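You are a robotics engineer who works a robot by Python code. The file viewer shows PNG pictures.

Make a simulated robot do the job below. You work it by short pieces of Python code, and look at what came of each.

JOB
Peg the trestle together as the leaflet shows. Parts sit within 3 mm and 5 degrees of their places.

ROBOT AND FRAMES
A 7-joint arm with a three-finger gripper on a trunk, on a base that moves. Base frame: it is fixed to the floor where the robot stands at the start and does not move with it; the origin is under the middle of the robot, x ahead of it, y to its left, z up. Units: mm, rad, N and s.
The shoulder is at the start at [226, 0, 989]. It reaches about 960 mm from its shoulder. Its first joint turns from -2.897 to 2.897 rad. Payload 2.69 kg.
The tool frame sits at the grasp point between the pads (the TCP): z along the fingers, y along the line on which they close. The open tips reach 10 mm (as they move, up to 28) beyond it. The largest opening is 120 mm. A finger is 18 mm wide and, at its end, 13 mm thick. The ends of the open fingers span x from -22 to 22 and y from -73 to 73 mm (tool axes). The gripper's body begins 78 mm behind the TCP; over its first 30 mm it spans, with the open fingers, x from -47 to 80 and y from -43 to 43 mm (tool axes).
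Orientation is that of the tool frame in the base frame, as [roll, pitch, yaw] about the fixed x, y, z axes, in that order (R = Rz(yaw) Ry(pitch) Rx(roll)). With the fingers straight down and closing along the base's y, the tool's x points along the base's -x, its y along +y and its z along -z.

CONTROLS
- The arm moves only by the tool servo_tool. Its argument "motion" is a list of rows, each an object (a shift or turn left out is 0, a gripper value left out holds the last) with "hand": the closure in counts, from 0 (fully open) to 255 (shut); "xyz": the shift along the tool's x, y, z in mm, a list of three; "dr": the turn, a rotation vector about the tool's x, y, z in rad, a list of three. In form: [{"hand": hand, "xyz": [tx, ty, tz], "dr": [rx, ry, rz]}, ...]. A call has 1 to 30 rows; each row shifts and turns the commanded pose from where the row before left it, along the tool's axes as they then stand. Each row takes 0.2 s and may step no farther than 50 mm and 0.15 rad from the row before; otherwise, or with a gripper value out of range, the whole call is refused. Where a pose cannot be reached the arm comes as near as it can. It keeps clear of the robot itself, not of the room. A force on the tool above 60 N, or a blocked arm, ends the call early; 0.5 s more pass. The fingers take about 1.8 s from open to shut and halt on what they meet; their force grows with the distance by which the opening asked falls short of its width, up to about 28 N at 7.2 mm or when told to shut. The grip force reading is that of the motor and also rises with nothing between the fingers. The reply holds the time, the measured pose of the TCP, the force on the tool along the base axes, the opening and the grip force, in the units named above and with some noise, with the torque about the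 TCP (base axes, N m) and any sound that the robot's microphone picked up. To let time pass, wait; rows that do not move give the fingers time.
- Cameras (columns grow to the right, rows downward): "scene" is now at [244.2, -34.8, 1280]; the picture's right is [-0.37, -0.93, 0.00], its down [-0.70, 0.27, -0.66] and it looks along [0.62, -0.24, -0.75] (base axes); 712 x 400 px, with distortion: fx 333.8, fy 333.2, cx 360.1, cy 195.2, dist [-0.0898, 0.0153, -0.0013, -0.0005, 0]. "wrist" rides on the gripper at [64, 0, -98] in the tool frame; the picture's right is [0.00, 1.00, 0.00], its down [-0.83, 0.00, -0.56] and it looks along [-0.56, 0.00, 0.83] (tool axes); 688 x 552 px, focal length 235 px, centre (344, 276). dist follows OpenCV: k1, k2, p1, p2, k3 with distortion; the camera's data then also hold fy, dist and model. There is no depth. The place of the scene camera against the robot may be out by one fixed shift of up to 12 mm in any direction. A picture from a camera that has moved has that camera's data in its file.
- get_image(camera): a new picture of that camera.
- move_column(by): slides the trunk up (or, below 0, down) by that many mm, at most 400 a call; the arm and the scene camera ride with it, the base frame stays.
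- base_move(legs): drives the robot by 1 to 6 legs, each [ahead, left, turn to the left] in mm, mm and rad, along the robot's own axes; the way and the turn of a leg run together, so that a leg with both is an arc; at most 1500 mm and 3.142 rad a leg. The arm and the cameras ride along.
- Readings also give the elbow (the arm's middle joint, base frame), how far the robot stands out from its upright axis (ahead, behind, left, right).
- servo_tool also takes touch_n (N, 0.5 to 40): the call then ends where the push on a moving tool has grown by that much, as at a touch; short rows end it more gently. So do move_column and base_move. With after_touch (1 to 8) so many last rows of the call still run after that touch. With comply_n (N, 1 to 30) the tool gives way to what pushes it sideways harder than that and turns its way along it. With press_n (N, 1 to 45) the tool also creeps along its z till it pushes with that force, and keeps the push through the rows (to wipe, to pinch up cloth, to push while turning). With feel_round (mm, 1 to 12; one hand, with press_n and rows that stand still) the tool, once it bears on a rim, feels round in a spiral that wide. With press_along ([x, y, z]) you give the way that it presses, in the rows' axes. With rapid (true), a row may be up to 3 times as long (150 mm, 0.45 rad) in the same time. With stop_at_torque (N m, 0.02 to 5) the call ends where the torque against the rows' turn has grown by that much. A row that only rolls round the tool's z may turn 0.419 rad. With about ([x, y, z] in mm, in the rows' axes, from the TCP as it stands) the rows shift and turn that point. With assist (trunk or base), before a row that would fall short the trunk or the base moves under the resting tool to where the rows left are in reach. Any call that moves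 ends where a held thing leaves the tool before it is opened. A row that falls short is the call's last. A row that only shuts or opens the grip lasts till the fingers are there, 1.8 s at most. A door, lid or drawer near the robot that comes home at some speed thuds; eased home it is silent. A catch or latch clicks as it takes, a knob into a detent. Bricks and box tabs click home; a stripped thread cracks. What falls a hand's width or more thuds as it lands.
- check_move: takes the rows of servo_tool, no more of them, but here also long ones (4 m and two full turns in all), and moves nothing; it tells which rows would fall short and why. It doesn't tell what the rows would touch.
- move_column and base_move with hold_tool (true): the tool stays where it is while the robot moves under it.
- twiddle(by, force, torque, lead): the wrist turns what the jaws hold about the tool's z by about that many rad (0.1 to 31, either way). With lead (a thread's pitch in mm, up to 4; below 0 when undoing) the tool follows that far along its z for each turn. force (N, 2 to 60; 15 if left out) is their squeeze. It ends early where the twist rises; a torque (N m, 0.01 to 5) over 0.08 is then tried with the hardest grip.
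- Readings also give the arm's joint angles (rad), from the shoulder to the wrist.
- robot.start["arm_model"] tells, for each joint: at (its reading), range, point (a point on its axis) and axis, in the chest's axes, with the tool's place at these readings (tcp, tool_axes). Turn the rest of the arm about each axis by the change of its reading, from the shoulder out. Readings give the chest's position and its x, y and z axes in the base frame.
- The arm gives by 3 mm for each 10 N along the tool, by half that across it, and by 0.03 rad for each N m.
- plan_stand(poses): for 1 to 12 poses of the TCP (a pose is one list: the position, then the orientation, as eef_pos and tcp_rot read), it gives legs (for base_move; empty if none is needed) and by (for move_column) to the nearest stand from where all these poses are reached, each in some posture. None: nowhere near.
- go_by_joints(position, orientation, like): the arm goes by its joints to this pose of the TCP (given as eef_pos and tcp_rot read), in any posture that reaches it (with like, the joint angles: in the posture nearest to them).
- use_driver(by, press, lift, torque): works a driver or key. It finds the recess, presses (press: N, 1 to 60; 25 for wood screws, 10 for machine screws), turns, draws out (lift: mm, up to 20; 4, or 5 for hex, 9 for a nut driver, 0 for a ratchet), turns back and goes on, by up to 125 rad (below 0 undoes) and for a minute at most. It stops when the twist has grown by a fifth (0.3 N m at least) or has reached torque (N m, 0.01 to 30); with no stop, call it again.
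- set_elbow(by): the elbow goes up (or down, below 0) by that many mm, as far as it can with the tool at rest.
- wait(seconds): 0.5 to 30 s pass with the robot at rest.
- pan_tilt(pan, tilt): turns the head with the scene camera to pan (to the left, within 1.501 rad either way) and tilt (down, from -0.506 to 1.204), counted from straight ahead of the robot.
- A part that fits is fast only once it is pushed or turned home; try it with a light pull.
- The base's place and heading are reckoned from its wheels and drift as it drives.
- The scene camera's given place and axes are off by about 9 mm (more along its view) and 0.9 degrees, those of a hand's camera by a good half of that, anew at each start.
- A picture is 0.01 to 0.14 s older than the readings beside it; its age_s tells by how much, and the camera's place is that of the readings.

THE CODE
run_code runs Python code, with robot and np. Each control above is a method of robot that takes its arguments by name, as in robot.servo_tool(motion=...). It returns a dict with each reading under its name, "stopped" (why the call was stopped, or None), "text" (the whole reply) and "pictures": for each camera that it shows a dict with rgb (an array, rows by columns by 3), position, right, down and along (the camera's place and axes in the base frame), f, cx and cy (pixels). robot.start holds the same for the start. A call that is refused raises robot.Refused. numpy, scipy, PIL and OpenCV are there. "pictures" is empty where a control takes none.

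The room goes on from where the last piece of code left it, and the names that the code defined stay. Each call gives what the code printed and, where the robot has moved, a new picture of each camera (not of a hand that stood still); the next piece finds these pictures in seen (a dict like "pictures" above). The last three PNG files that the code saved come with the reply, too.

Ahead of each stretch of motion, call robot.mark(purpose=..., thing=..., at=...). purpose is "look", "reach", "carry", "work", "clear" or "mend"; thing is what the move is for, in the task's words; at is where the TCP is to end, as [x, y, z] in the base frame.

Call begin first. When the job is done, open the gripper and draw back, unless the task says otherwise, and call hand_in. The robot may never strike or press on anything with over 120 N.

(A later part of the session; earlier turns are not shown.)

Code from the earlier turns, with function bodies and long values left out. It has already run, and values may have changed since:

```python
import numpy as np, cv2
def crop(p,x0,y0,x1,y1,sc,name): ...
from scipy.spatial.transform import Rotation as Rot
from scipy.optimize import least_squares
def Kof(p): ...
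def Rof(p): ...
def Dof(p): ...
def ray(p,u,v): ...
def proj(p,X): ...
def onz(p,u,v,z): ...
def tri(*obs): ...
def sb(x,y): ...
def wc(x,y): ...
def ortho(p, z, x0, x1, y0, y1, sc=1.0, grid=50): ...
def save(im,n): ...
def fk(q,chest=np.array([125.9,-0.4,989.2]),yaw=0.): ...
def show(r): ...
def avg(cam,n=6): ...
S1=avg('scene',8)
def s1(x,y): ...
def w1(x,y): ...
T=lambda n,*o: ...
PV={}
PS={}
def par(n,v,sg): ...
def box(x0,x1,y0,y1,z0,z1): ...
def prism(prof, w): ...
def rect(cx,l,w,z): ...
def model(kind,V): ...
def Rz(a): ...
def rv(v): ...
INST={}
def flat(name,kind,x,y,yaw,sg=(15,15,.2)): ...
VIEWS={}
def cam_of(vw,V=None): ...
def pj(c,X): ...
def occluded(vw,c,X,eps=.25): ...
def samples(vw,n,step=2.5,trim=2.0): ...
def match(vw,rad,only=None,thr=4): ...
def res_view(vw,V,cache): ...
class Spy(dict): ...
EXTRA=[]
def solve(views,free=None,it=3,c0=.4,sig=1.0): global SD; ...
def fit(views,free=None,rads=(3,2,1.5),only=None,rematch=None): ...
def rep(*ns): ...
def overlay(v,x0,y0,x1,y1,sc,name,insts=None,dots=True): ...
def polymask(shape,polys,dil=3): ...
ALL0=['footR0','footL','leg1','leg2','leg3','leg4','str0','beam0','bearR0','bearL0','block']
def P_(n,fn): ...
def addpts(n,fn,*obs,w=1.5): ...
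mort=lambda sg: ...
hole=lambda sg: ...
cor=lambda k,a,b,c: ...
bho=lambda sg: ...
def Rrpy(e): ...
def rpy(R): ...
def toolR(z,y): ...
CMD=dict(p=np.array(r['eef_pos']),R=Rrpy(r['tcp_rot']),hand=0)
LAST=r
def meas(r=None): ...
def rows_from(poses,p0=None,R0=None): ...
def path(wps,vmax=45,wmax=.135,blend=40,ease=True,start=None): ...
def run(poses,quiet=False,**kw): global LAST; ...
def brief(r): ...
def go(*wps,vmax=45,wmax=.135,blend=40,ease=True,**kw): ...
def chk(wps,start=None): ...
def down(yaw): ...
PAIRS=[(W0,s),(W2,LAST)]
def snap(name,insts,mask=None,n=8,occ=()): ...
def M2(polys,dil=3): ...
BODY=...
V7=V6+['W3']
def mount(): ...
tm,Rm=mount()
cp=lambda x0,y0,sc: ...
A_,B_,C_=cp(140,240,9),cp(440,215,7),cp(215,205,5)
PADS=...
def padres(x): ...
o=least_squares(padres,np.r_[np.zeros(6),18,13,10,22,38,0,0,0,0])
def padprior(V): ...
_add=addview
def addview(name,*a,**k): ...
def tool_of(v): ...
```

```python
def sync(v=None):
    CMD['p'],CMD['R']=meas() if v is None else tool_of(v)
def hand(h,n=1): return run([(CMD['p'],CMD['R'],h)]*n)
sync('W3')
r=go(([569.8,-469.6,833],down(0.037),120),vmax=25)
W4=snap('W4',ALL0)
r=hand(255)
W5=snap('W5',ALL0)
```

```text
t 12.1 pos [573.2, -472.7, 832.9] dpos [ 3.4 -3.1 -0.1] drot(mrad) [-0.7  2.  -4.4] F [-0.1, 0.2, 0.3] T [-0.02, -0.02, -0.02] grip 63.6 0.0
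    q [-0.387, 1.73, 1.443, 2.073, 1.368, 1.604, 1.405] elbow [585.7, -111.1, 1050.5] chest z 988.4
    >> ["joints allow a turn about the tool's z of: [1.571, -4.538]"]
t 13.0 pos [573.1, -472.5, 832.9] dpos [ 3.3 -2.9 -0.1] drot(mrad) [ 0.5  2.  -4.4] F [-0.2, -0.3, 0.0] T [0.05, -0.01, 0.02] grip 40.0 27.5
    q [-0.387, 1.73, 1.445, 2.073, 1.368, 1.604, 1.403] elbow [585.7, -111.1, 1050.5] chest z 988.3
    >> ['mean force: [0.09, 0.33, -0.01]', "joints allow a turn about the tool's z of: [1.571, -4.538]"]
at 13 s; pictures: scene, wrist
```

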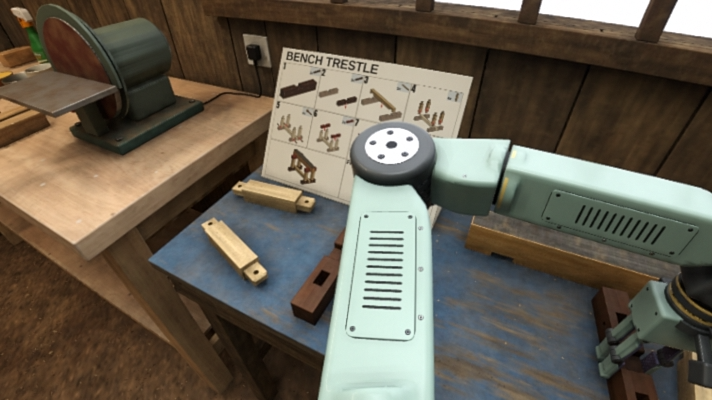

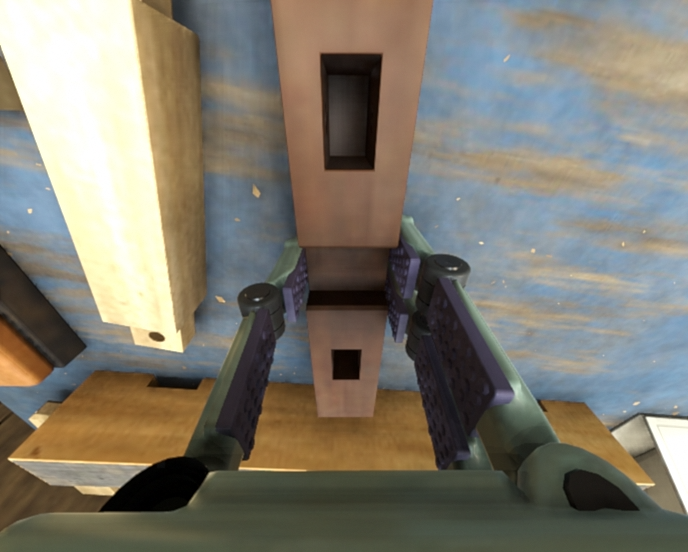

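```python
def TT(p,R): T=np.eye(4);T[:3,:3]=R;T[:3,3]=p;return T
inv=np.linalg.inv
Tc=TT(*tool_of('W1'))@inv(TT([328.2,-633.4,1028.9],Rrpy([-3.141,0,3.138])))
T1=Tc@TT([500,-468,950],down(.033));T2=Tc@TT([569,-468,888],down(.035));T3=T2@inv(TT(*tool_of('W3')))@TT([569.8,-469.6,833],down(.037))
CMD['p'],CMD['R']=T3[:3,3],T3[:3,:3]
def toolV(vw,V):
    p=vw['p']
    if 'tool' in vw: return vw['tool'](V)
    R=Rof(p);c=V['v_'+vw['name']];t=p['position']+R@c[:3];R=R@rv(c[3:]);Rt=R@Rm.T;return t-Rt@tm,Rt
def held(name,kind,Rw,tw,v,sg=(3,3,3,.05,.05,.05)):
    t,R=tool_of(v);R0=R.T@Rw;t0=R.T@(tw-t);par(name,np.zeros(6),sg)
    def rel(V): return R0@rv(V[name][3:]),t0+V[name][:3]
    def f(V,vw):
        t,R=toolV(vw,V);Rr,tr=rel(V);return R@Rr,t+R@tr
    INST[name]=(kind,f);REL[name]=rel
REL={}
M40=M2([BODY,[(570,480),(615,490),(612,590),(590,650),(565,655),(505,915),(470,945),(365,920),(485,630),(474,595),(500,568),(540,562)],[(803,432),(825,432),(868,508),(920,510),(942,535),(935,570),(1120,890),(1000,945),(870,945),(835,720),(810,700),(790,685),(770,600),(778,500)]])
M63=M2([BODY,[(585,478),(595,530),(550,650),(520,680),(490,915),(450,945),(335,920),(425,645),(405,605),(430,570),(480,562),(535,480)],[(825,430),(880,430),(935,510),(1000,515),(1025,545),(1015,590),(1160,900),(1000,945),(890,945),(875,730),(840,695),(795,570),(810,495)]])
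VIEWS['W4']['mask']=M63;VIEWS['W5']['mask']=M40
rest=[n for n in ALL0 if n!='footR0']
t,R=tool_of('W5');Rw,tw=INST['footR0'][1](PV);tw=tw+R[:,1]*(R[:,1]@(t-tw))
held('footRh','foot',Rw,tw,'W5');VIEWS['W5']['insts']=rest+['footRh']
fit(['W4','W5'],free=['v_W4','v_W5','footRh'],rads=(5,3,2))
V9=V7+['W4','W5'];print(fit(V9,rads=(2,1.5),rematch=['W4','W5']))
rep('zt','cw','foot','footR0','footL','v_W4','v_W5');print(REL['footRh'](PV))
for T,v in[(T1,'W2'),(T2,'W3'),(T3,'W4')]:
    t,R=tool_of(v);print(t-T[:3,3],Rot.from_matrix(R@T[:3,:3].T).as_rotvec()*1000)
overlay('W4',0,0,688,552,2,'a.png');overlay('W5',0,0,688,552,2,'b.png')
```

```text
{'S0': (965, 0.14), 'W0': (777, 0.19), 'S1': (613, 0.1), 'W1': (871, 0.17), 'W2': (1161, 0.12), 'S2': (705, 0.1), 'W3': (1108, 0.15), 'W4': (902, 0.14), 'W5': (846, 0.12)}
zt [799.7198] +- [1.3448]
cw [-2.2885, -3.5381, 7.1236, 0.0015, 0.0058, 0.0008] +- [0.3943, 0.9204, 1.156, 0.001, 0.0012, 0.0017]
foot [240.0475, 39.9546, 39.2268, 34.2933, 15.9607, 28.952, 16.7532] +- [0.2252, 0.0754, 0.1669, 0.1188, 0.1855, 0.0808, 0.0524]
footR0 [570.2039, -470.0199, 0.0353] +- [0.7146, 0.4691, 0.0019]
footL [616.1015, -17.5363, -0.0996] +- [1.2009, 0.8116, 0.0033]
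v_W4 [0.3052, -0.1517, -0.1427, -0.0002, 0.0003, 0.0003] +- [0.1933, 0.1942, 0.1968, 0.0008, 0.0008, 0.0007]
v_W5 [0.3026, -0.3197, -0.1638, -0.0002, 0.0005, 0.0007] +- [0.2057, 0.213, 0.2012, 0.0008, 0.0008, 0.0008]
(array([[-1.   ,  0.001,  0.003],
       [ 0.001,  1.   , -0.007],
       [-0.003, -0.007, -1.   ]]), array([ 2.63 ,  0.433, 33.514]))
[-1.673 -1.055  0.617] [-0.353  3.199 -5.999]
[-2.427  0.63  -2.251] [ 0.027  1.52  -0.457]
[ 0.464 -0.658 -1.952] [ 0.461  4.797 -1.745]
at 13 s; pictures: a.png, b.png
```

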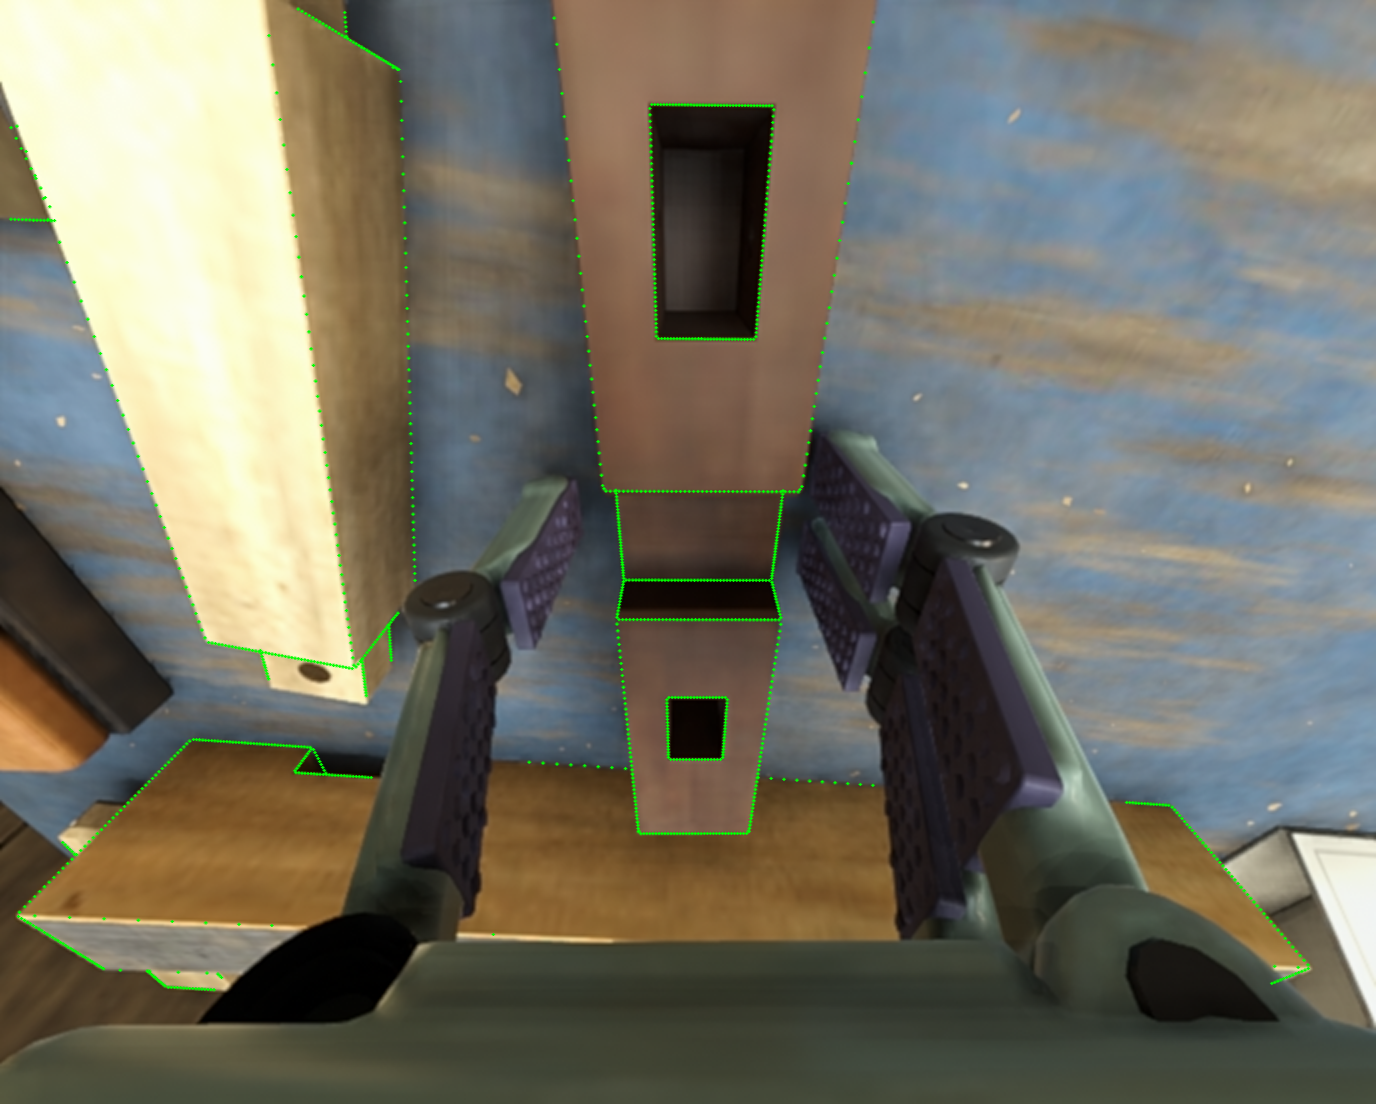

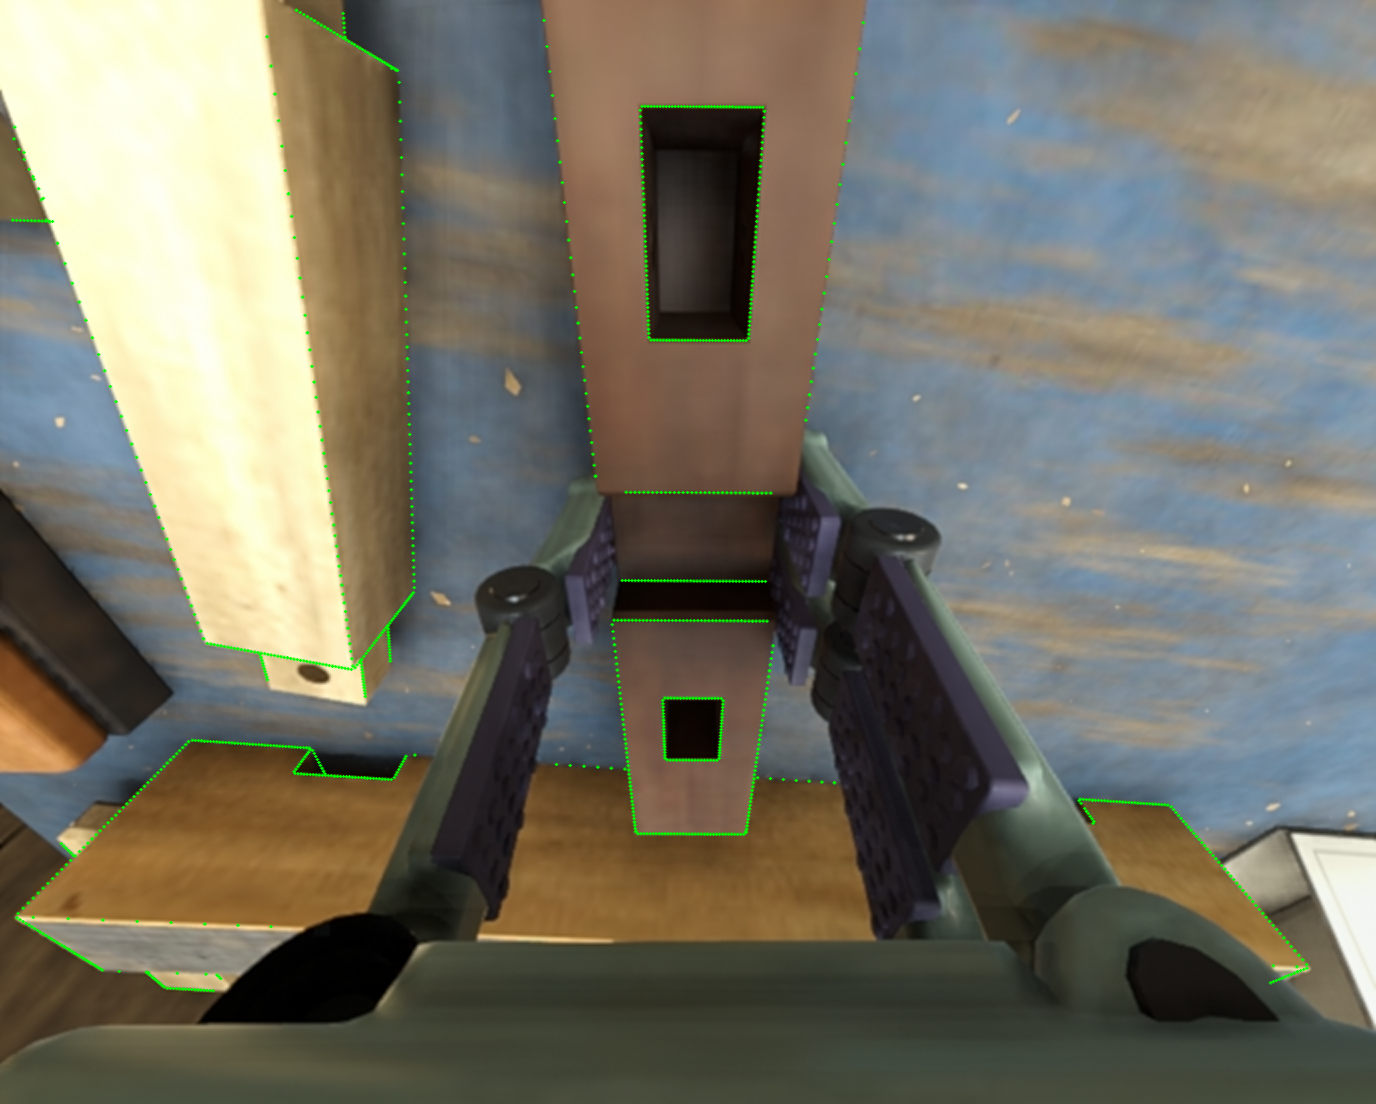

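```python
LOG=[]
_run=run
def run(poses,**kw):
    p0=(CMD['p'].copy(),CMD['R'].copy(),np.array(LAST['joint angles']))
    r=_run(poses,**kw);LOG.append(dict(start=p0,poses=poses,cmd=(CMD['p'].copy(),CMD['R'].copy()),r=r,kw=kw));return r
def tool_for(name,Rw,tw):
    Rr,tr=REL[name](PV);R=Rw@Rr.T;return tw-R@tr,R
def footR_target():
    x,y,a=PV['footL'];return Rz(a),np.array([x+320*np.sin(a),y-320*np.cos(a),PV['zt'][0]])
p,R=tool_for('footRh',*footR_target());print(p,rpy(R))
robot.mark(purpose='carry',thing='second foot',at=p.round().tolist())
r=go((CMD['p']+[0,0,70],None),(p+[0,0,115],R))
W6=snap('W6',rest+['footRh'],M40);S6=avg('scene',6)
```

```text
[ 586.983 -336.41   833.229] [-3.134 -0.003  3.041]
t 14.9 pos [585.9, -335.7, 946.9] dpos [-1.1  0.7 -1.3] drot(mrad) [-0.1  1.3  0.7] F [0.9, 0.5, -1.7] T [0.0, 0.01, -0.04] grip 40.0 28.1
    q [-0.789, 1.841, 1.157, 2.122, 1.112, 1.756, 1.805] elbow [509.0, 6.6, 1101.2] chest z 988.5
    >> ["joints allow a turn about the tool's z of: [1.222, -4.887]"]
at 15 s; pictures: scene, wrist
```

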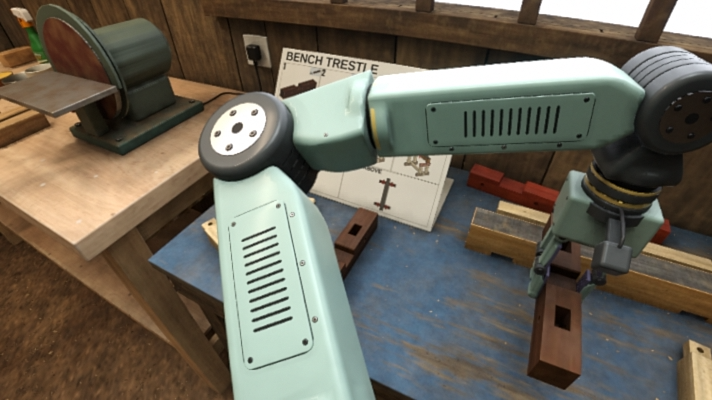

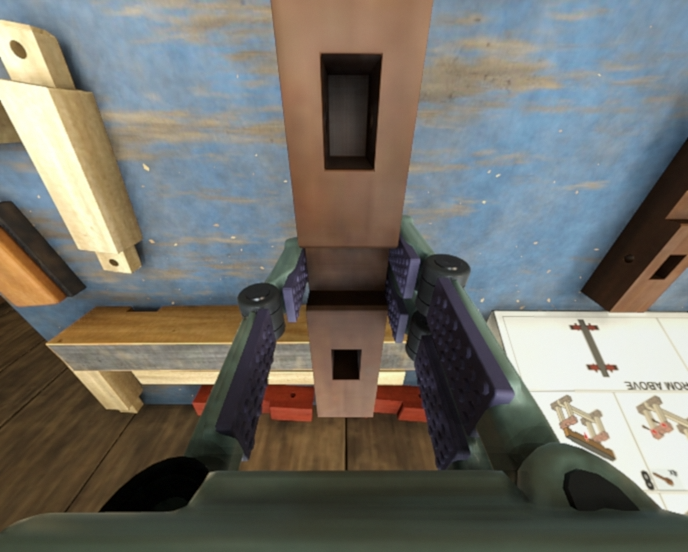

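```python
MS6=polymask((400,712),[[(198,150),(215,105),(250,92),(285,100),(365,72),(620,60),(660,45),(712,60),(712,150),(680,175),(660,200),(668,240),(630,275),(600,292),(575,290),(545,296),(528,295),(535,255),(565,180),(590,165),(590,148),(380,158),(345,172),(320,172),(310,200),(330,235),(378,400),(230,400),(214,180)]])
addview('S6',S6,'scene',rest+['footRh'],None,MS6);VIEWS['S6']['tool']=lambda V:toolV(VIEWS['W6'],V)
fit(['W6','S6'],free=['v_W6','v_S6'],rads=(3,2))
# the head stood still for S1, S2, S6: one shared pose
for v in('S2','S6'): print(v,VIEWS[v]['p']['position']-S1['position'],VIEWS[v]['p']['along']-S1['along'])
VA=V9+['W6','S6'];print(fit(VA,rads=(2,1.5,1.5),rematch=['W6','S6']))
rep('zt','tilt','cw','cs','ss','foot','footR0','footL','v_W6','v_S6','v_S1','v_S2');print(REL['footRh'](PV))
overlay('W6',500,120,688,330,6,'a.png');overlay('S6',320,180,712,400,3.6,'b.png');crop(W6,490,300,688,500,6,'c.png')
```

```text
S2 [-0.1  0.  -0.8] [0. 0. 0.]
S6 [ 0.   0.  -0.6] [0. 0. 0.]
{'S0': (965, 0.14), 'W0': (777, 0.19), 'S1': (613, 0.1), 'W1': (871, 0.16), 'W2': (1161, 0.13), 'S2': (705, 0.1), 'W3': (1108, 0.15), 'W4': (902, 0.14), 'W5': (846, 0.13), 'W6': (1177, 0.14), 'S6': (510, 0.11)}
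zt [799.5082] +- [1.3357]
tilt [-0.0001, 0.0001] +- [0.0004, 0.0004]
cw [-2.329, -3.5163, 7.1919, 0.0018, 0.0047, 0.0015] +- [0.3926, 0.9141, 1.1498, 0.0009, 0.001, 0.0014]
cs [7.3984, 1.8788, 8.7785, -0.0012, -0.006, -0.0009] +- [1.7116, 3.842, 3.9248, 0.0012, 0.0016, 0.0015]
ss [-2.1257, -2.3336, -4.1226] +- [1.838, 1.7698, 5.1519]
foot [240.0512, 40.0138, 39.2669, 34.359, 16.0513, 28.91, 16.7526] +- [0.2174, 0.0666, 0.1339, 0.1028, 0.1606, 0.0688, 0.044]
footR0 [570.2502, -470.187, 0.0343] +- [0.7004, 0.4401, 0.0016]
footL [616.2841, -18.0648, -0.1003] +- [0.9782, 0.6646, 0.0024]
v_W6 [-0.1471, -0.0079, -0.4413, -0.0007, -0.0017, 0.0004] +- [0.2576, 0.2654, 0.2153, 0.0008, 0.0007, 0.0007]
v_S6 [0.0864, -0.0722, -0.0028, 0.0003, -0.0001, 0.0002] +- [0.3215, 0.3168, 0.3035, 0.0009, 0.0009, 0.0009]
v_S1 [-0.0482, 0.0564, 0.0097, -0.0001, -0.0002, 0.0] +- [0.325, 0.3191, 0.2937, 0.0009, 0.0009, 0.0009]
v_S2 [-0.053, 0.0386, 0.0415, -0.0001, -0.0001, 0.0] +- [0.3213, 0.3165, 0.29, 0.0009, 0.0009, 0.0009]
(array([[-1.   , -0.   ,  0.002],
       [-0.   ,  1.   , -0.002],
       [-0.002, -0.002, -1.   ]]), array([ 2.629,  0.046, 33.521]))
at 15 s; pictures: a.png, b.png, c.png
```

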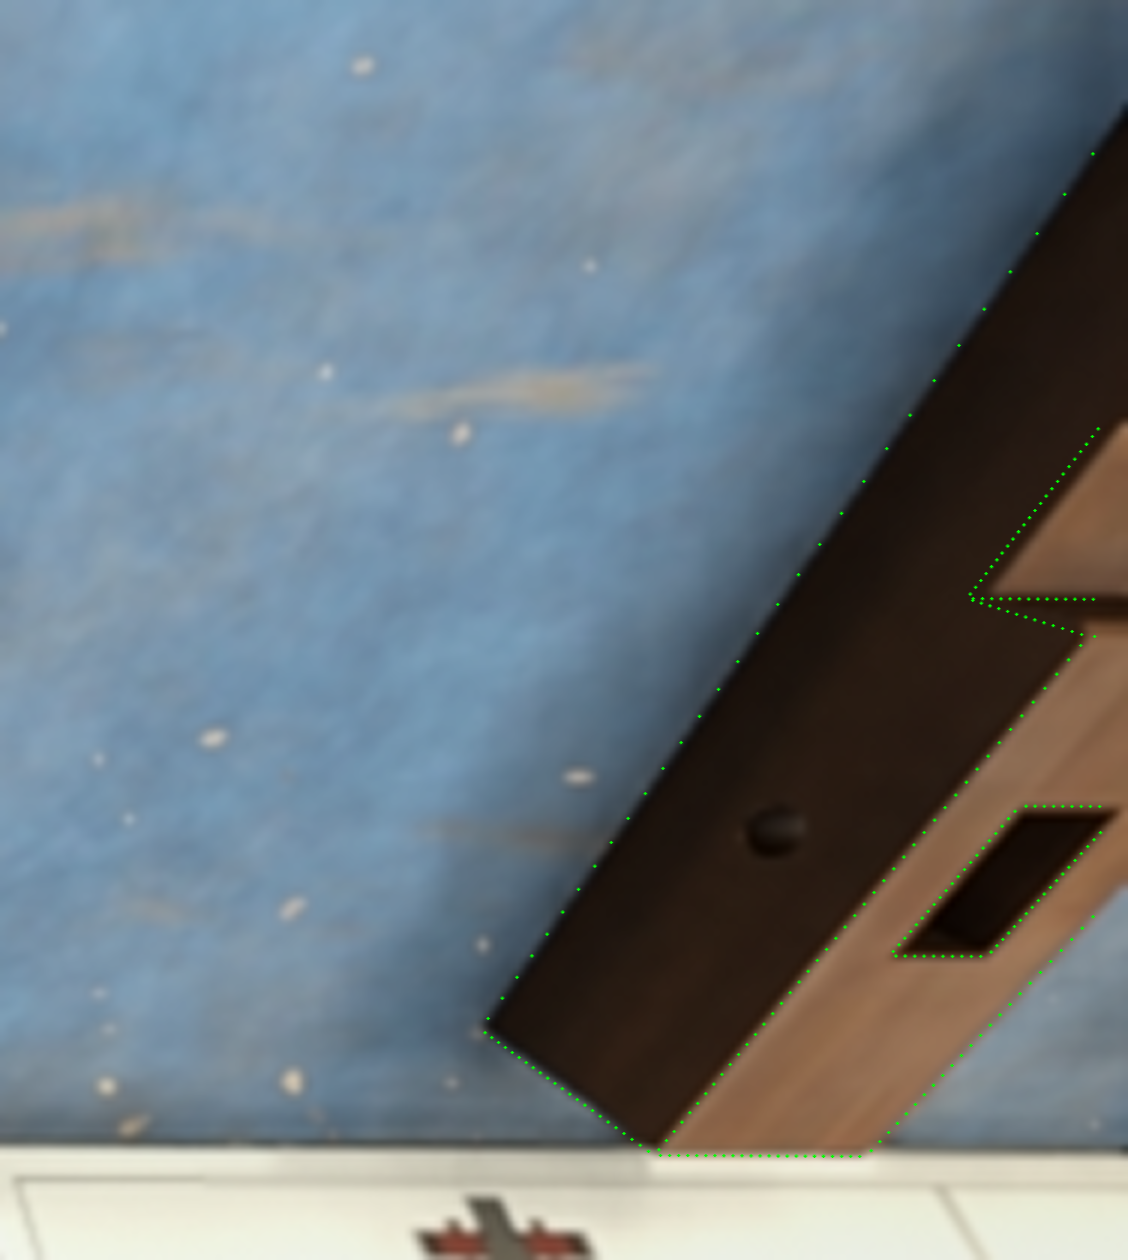

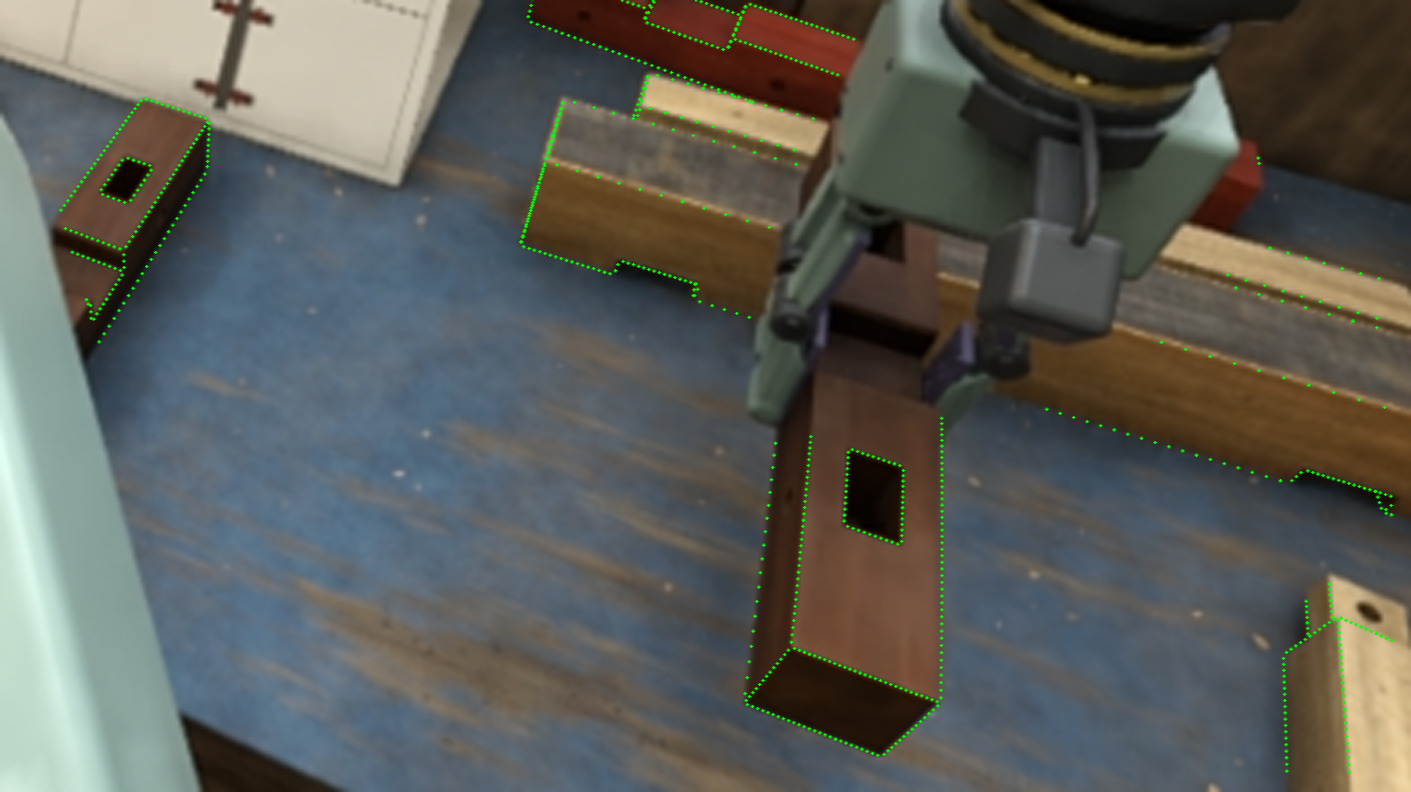

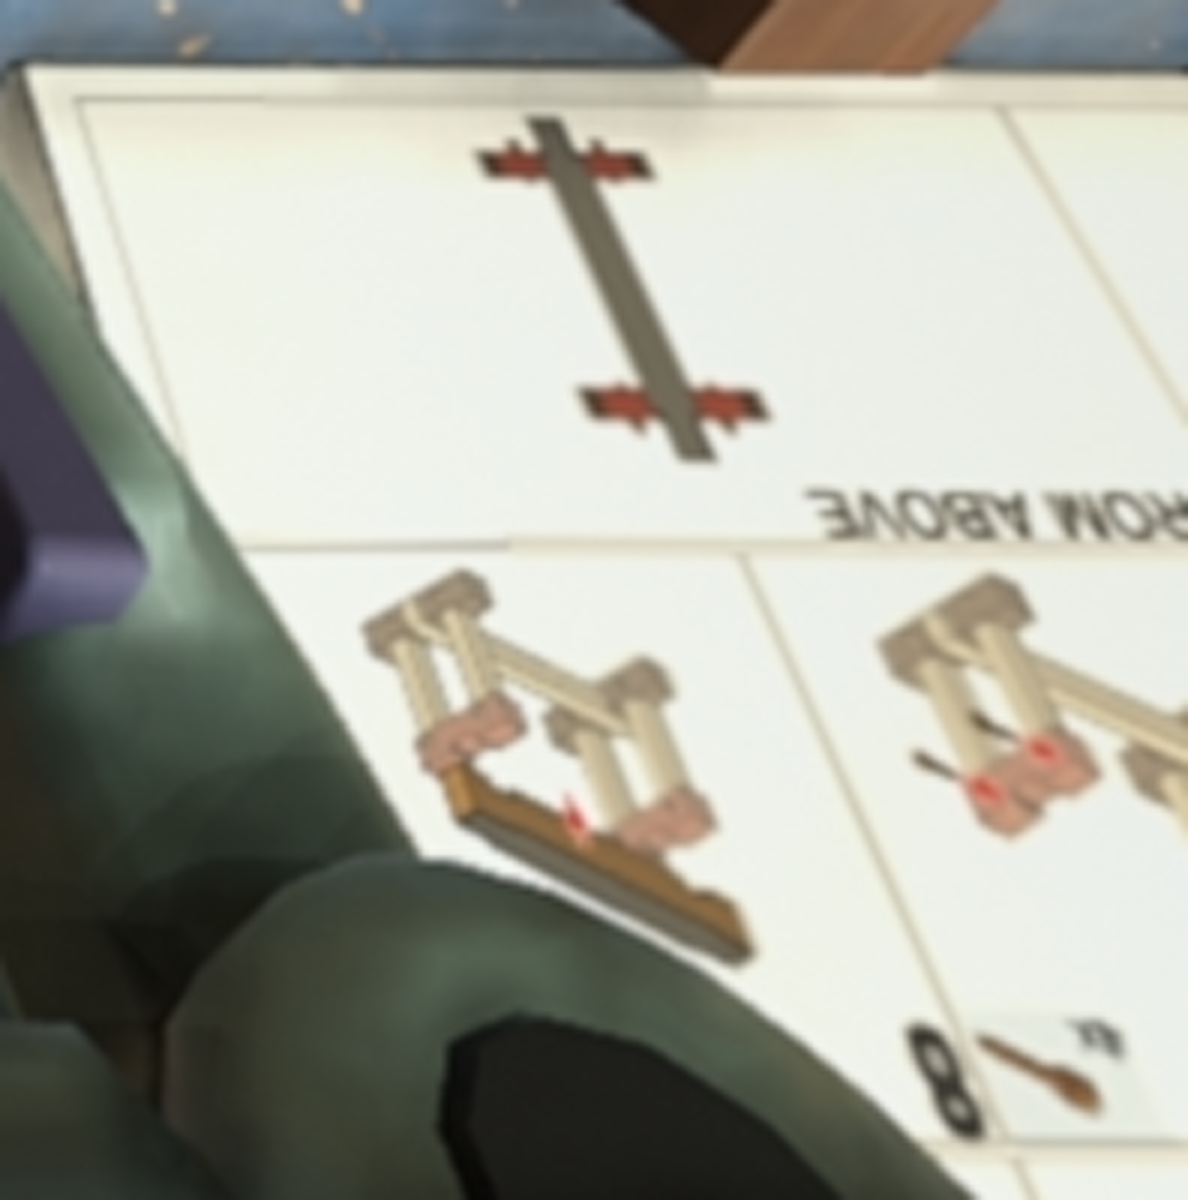

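```python
_model=model
par('ch',[2.0],.3)
def model(kind,V):
    E,B=_model(kind,V)
    if kind in('foot','bear'):
        L,W,H,nw,nd=V[kind][:5];c=V['ch'][0];ms=V['ms'][0]
        E=prism([(-L/2,0),(L/2,0),(L/2,H),(nw/2+c,H),(nw/2,H-c),(nw/2,H-nd),(-nw/2,H-nd),(-nw/2,H-c),(-nw/2-c,H),(-L/2,H)],W)
        if kind=='foot':
            for sg in(-1,1):E+=rect(sg*ms/2,V['foot'][5],V['foot'][6],H)
        E=np.array(E,float)
    return E,B
PV['foot'][3:5]=[30.6,14];PV['bear'][3]=50.5
print(fit(VA,rads=(1.5,1.5)));rep('zt','foot','bear','ch','footL')
p,R=tool_for('footRh',*footR_target());print(p,rpy(R))
r=go((p+[0,0,14],R))
W7=snap('W7',rest+['footRh'],M40)
fit(['W7'],free=['v_W7'],rads=(3,2,1.5))
def err(v,p,R):
    t,Rt=tool_of(v);return t-p,Rot.from_matrix(Rt@R.T).as_rotvec()
print(err('W7',p,R),err('W7',CMD['p'],CMD['R']))
```

```text
{'S0': (954, 0.13), 'W0': (770, 0.19), 'S1': (600, 0.09), 'W1': (849, 0.16), 'W2': (1157, 0.13), 'S2': (697, 0.09), 'W3': (1117, 0.13), 'W4': (931, 0.14), 'W5': (882, 0.13), 'W6': (1215, 0.13), 'S6': (501, 0.11)}
zt [799.5608] +- [1.3356]
foot [240.0668, 39.9846, 39.2151, 30.9573, 13.9031, 28.9139, 16.7547] +- [0.2169, 0.0662, 0.131, 0.1182, 0.1266, 0.0681, 0.0438]
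bear [189.9656, 41.0282, 39.4502, 50.246, 9.8562] +- [0.4995, 0.3488, 0.2455, 0.9354, 0.1829]
ch [1.7516] +- [0.0614]
footL [616.3703, -18.2107, -0.1003] +- [0.9704, 0.6621, 0.0024]
[ 587.002 -336.862  833.045] [-3.141 -0.002  3.042]
t 16.0 pos [589.7, -336.7, 847.9] dpos [2.7 0.2 0.9] drot(mrad) [-6.5  2.5  2.2] F [0.3, 0.5, -2.8] T [0.0, 0.0, -0.01] grip 40.0 27.8
    q [-0.798, 1.723, 1.365, 2.232, 1.319, 1.632, 1.78] elbow [518.5, 18.6, 1048.6] chest z 988.5
    >> ["joints allow a turn about the tool's z of: [1.222, -4.887]"]
(array([ 3.17 ,  0.553, 13.799]), array([-0.006,  0.002, -0.   ])) (array([ 3.17 ,  0.553, -0.201]), array([-0.006,  0.002, -0.   ]))
at 16 s; pictures: scene, wrist
```

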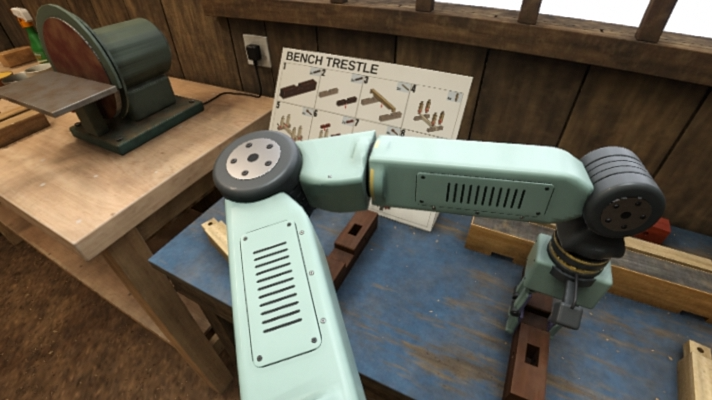

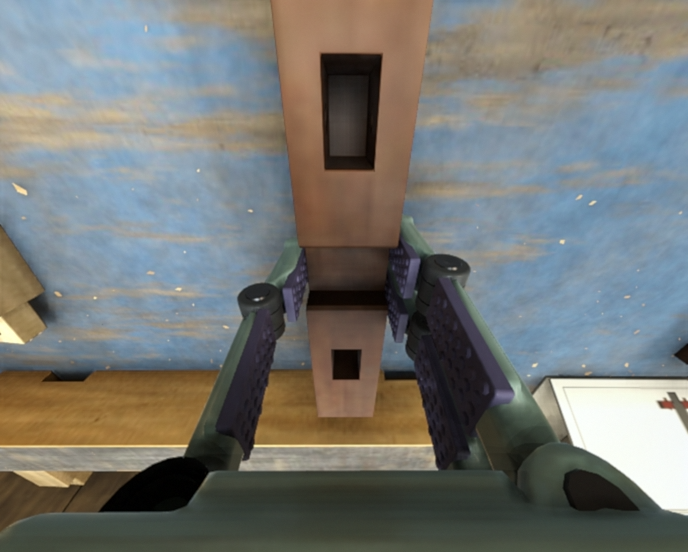

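```python
def corr(v,p,R,gain=1.):
    """commanded pose that should bring the tool to p,R if the present tracking error stays"""
    t,Rt=tool_of(v) if v else meas();e=t-CMD['p'];er=Rot.from_matrix(Rt@CMD['R'].T).as_rotvec()
    return p-gain*e,rv(-gain*er)@R
pc,Rc=corr('W7',p+[0,0,2.5],R)
r=go((pc,Rc),vmax=6)
W8=snap('W8',rest+['footRh'],M40)
fit(['W8'],free=['v_W8'],rads=(3,2,1.5))
print(err('W8',p,R),err('W8',CMD['p'],CMD['R']),PV['v_W8'])
```

```text
t 16.8 pos [583.5, -336.7, 835.1] dpos [-0.3  0.7 -0.6] drot(mrad) [-1.  -0.   0.9] F [0.5, 0.5, -1.8] T [-0.02, -0.05, 0.0] grip 40.0 27.7
    q [-0.794, 1.716, 1.393, 2.26, 1.347, 1.62, 1.758] elbow [520.9, 15.4, 1049.7] chest z 988.5
    >> ["joints allow a turn about the tool's z of: [1.222, -4.887]"]
(array([-2.74 ,  0.276,  1.242]), array([ 0.006, -0.003,  0.001])) (array([ 0.43 ,  0.829, -1.459]), array([-0.001, -0.002,  0.001])) [-0.077  0.486 -0.093 -0.001  0.    -0.   ]
at 17 s; pictures: scene, wrist
```

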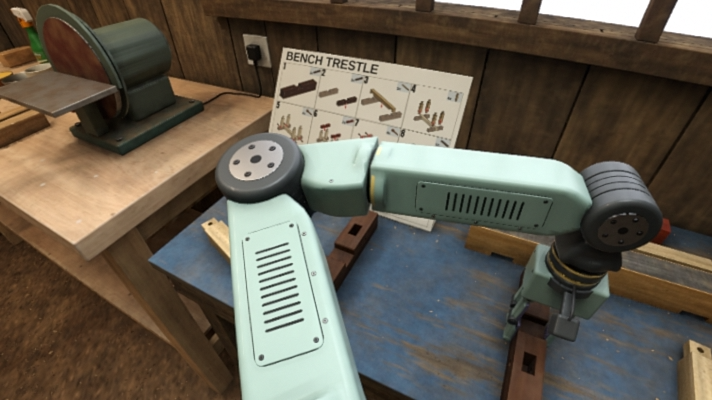

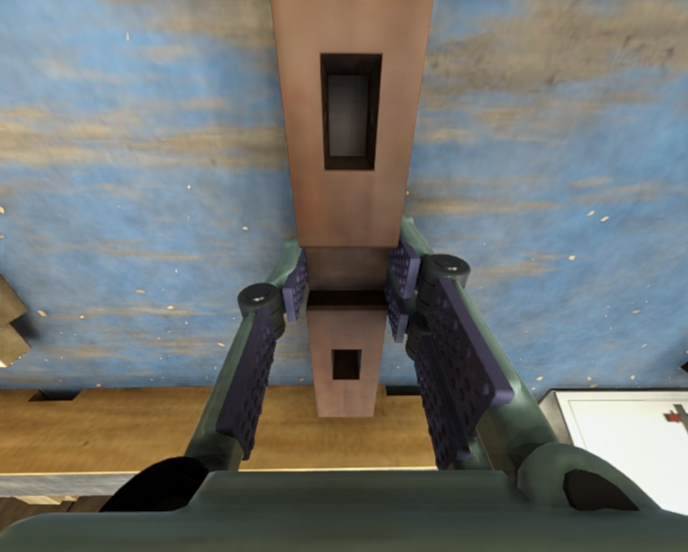

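```python
r=go((p+[-.3,-.75,2.2],R),(p+[-.3,-.75,0.3],R),vmax=2.5,blend=.5,ease=False)
r=robot.wait(seconds=.5);LAST=r;brief(r)
W9=snap('W9',rest+['footRh'],M40)
fit(['W9'],free=['v_W9'],rads=(3,2,1.5))
print(err('W9',p,R),err('W9',CMD['p'],CMD['R']),PV['v_W9'])
Rw,tw=INST['footRh'][1](PV,VIEWS['W9']);print(tw,rpy(Rw),footR_target()[1])
```

```text
t 17.7 pos [585.4, -337.6, 833.4] dpos [-1.3  0.   0.1] drot(mrad) [ 3.1 -3.5 -2.8] F [0.6, 0.2, 2.4] T [-0.07, 0.04, -0.06] grip 40.0 28.4
    q [-0.792, 1.712, 1.398, 2.253, 1.353, 1.618, 1.763] elbow [518.3, 18.4, 1045.9] chest z 988.6
    >> ["joints allow a turn about the tool's z of: [1.222, -4.887]"]
t 18.2 pos [585.4, -337.6, 833.4] dpos [-1.3  0.   0.1] drot(mrad) [ 3.1 -3.5 -2.8] F [0.1, -0.1, 2.4] T [0.0, -0.04, 0.04] grip 40.0 27.4
    q [-0.792, 1.712, 1.398, 2.253, 1.353, 1.616, 1.763] elbow [518.3, 18.4, 1045.9] chest z 988.6
    >> ['mean force: [0.18, 0.22, 2.89]']
(array([-0.478, -0.759,  0.039]), array([ 0.003, -0.001, -0.001])) (array([-0.178, -0.009, -0.261]), array([ 0.003, -0.001, -0.001])) [-0.162 -0.528  0.023  0.002 -0.001  0.001]
[ 583.885 -337.249  799.599] [ 0.003 -0.    -0.101] [ 584.337 -336.603  799.561]
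at 18 s; pictures: scene, wrist
```

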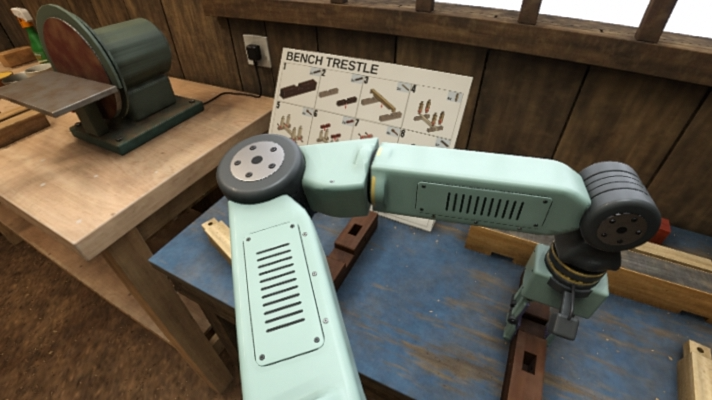

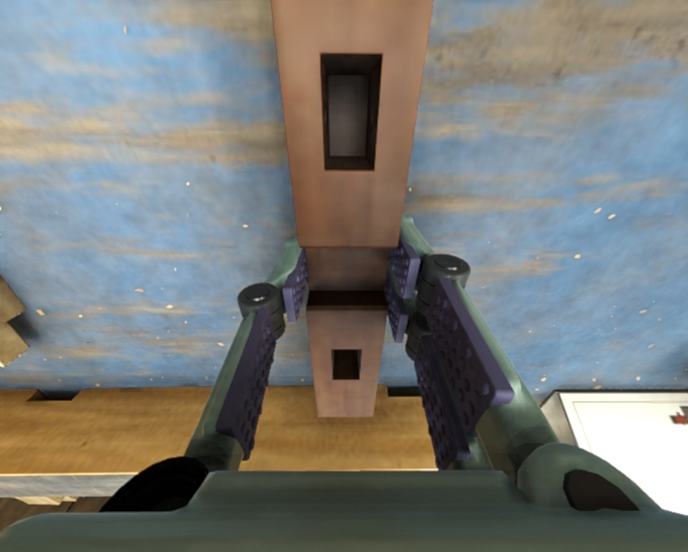

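```python
def cnt(w): return 255*(1-w/120.)
def camtool():
    c=PV['cw'];return tm+Rm@c[:3],Rm@rv(c[3:])
def toolray(u,v,x):
    t,R=camtool();d=R@np.array([(u-344)/234.7,(v-276)/234.7,1]);return t+d*(x-t[0])/d[0]
print('knuckle 40',toolray(259,295,9.5),toolray(238,297,9.5),toolray(446,264,22.5),toolray(470,268,22.5))
print('knuckle 75',toolray(205,299,9.5),toolray(182,305,9.5),toolray(505,270,22.5),toolray(531,275,22.5))
print('knuckle 120',toolray(103,333,9.5),toolray(73,346,9.5),toolray(625,297,22.5),toolray(656,308,22.5))
flat('footR','foot',tw[0],tw[1],rpy(Rw)[2],sg=(.7,.7,.004))
rep('str0','beam0','bearR0','str')
x,y,a=PV['str0']
robot.mark(purpose='clear',thing='second foot',at=(CMD['p']+[0,0,70]).round().tolist())
hand(cnt(58))
r=go((CMD['p']+[0,0,50],None),vmax=30,ease=False)
robot.mark(purpose='reach',thing='stretcher',at=[round(x),round(y),840])
r=go((CMD['p']+[10,-5,60],None),([x,y,945],down(a),cnt(48)))
CUR=rest+['footR']
W10=snap('W10',CUR);S10=avg('scene',6)
save(cv2.resize(W10['rgb'],None,fx=2,fy=2,interpolation=cv2.INTER_CUBIC),'a.png')
```

```text
knuckle 40 [  9.5   -32.107 -24.484] [  9.5   -39.217 -25.643] [ 22.5    32.311 -24.242] [ 22.5    39.181 -26.738]
knuckle 75 [  9.5   -50.357 -26.783] [  9.5   -56.578 -29.999] [ 22.5    49.879 -27.909] [ 22.5    56.305 -30.785]
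knuckle 120 [  9.5   -72.626 -42.577] [  9.5   -76.874 -47.349] [ 22.5    74.765 -41.573] [ 22.5    78.261 -46.045]
str0 [825.1217, -468.4214, 1.4727] +- 
beam0 [742.6414, -454.7576, 1.4873] +- 
bearR0 [911.1107, -518.2243, 1.3677] +- 
str [389.9298, 31.0351, 36.2999, 40.0, 10.0] +- 
t 19.3 pos [585.5, -337.5, 833.4] dpos [-1.2  0.1  0.1] drot(mrad) [ 3.3 -1.5 -2.8] F [0.0, -0.3, -0.3] T [0.01, 0.03, -0.02] grip 57.5 0.1
    q [-0.792, 1.712, 1.398, 2.253, 1.351, 1.618, 1.763] elbow [518.5, 18.8, 1047.3] chest z 988.5
    >> ['mean force: [0.12, -0.33, -0.76]', "joints allow a turn about the tool's z of: [1.222, -4.887]"]
t 20.2 pos [589.6, -338.2, 885.4] dpos [ 2.9 -0.6  2.1] drot(mrad) [ 3.1 -3.5 -2.8] F [0.6, -0.7, 0.5] T [0.04, 0.01, 0.02] grip 57.5 0.1
    q [-0.785, 1.772, 1.281, 2.197, 1.237, 1.682, 1.78] elbow [518.8, 7.9, 1070.7] chest z 988.5
    >> ["joints allow a turn about the tool's z of: [1.222, -4.887]"]
t 24.2 pos [824.8, -465.5, 943.9] dpos [-0.3  2.9 -1.1] drot(mrad) [-0.1 -0.6 -0.1] F [0.3, -0.1, 0.7] T [0.03, -0.03, 0.0] grip 47.7 0.0
    q [-0.124, 1.941, 1.63, 1.023, 1.222, 1.716, 0.754] elbow [582.7, -208.0, 1117.8] chest z 988.5
    >> ["joints allow a turn about the tool's z of: [2.269, -3.84]"]
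at 24 s; pictures: scene, wrist, a.png
```

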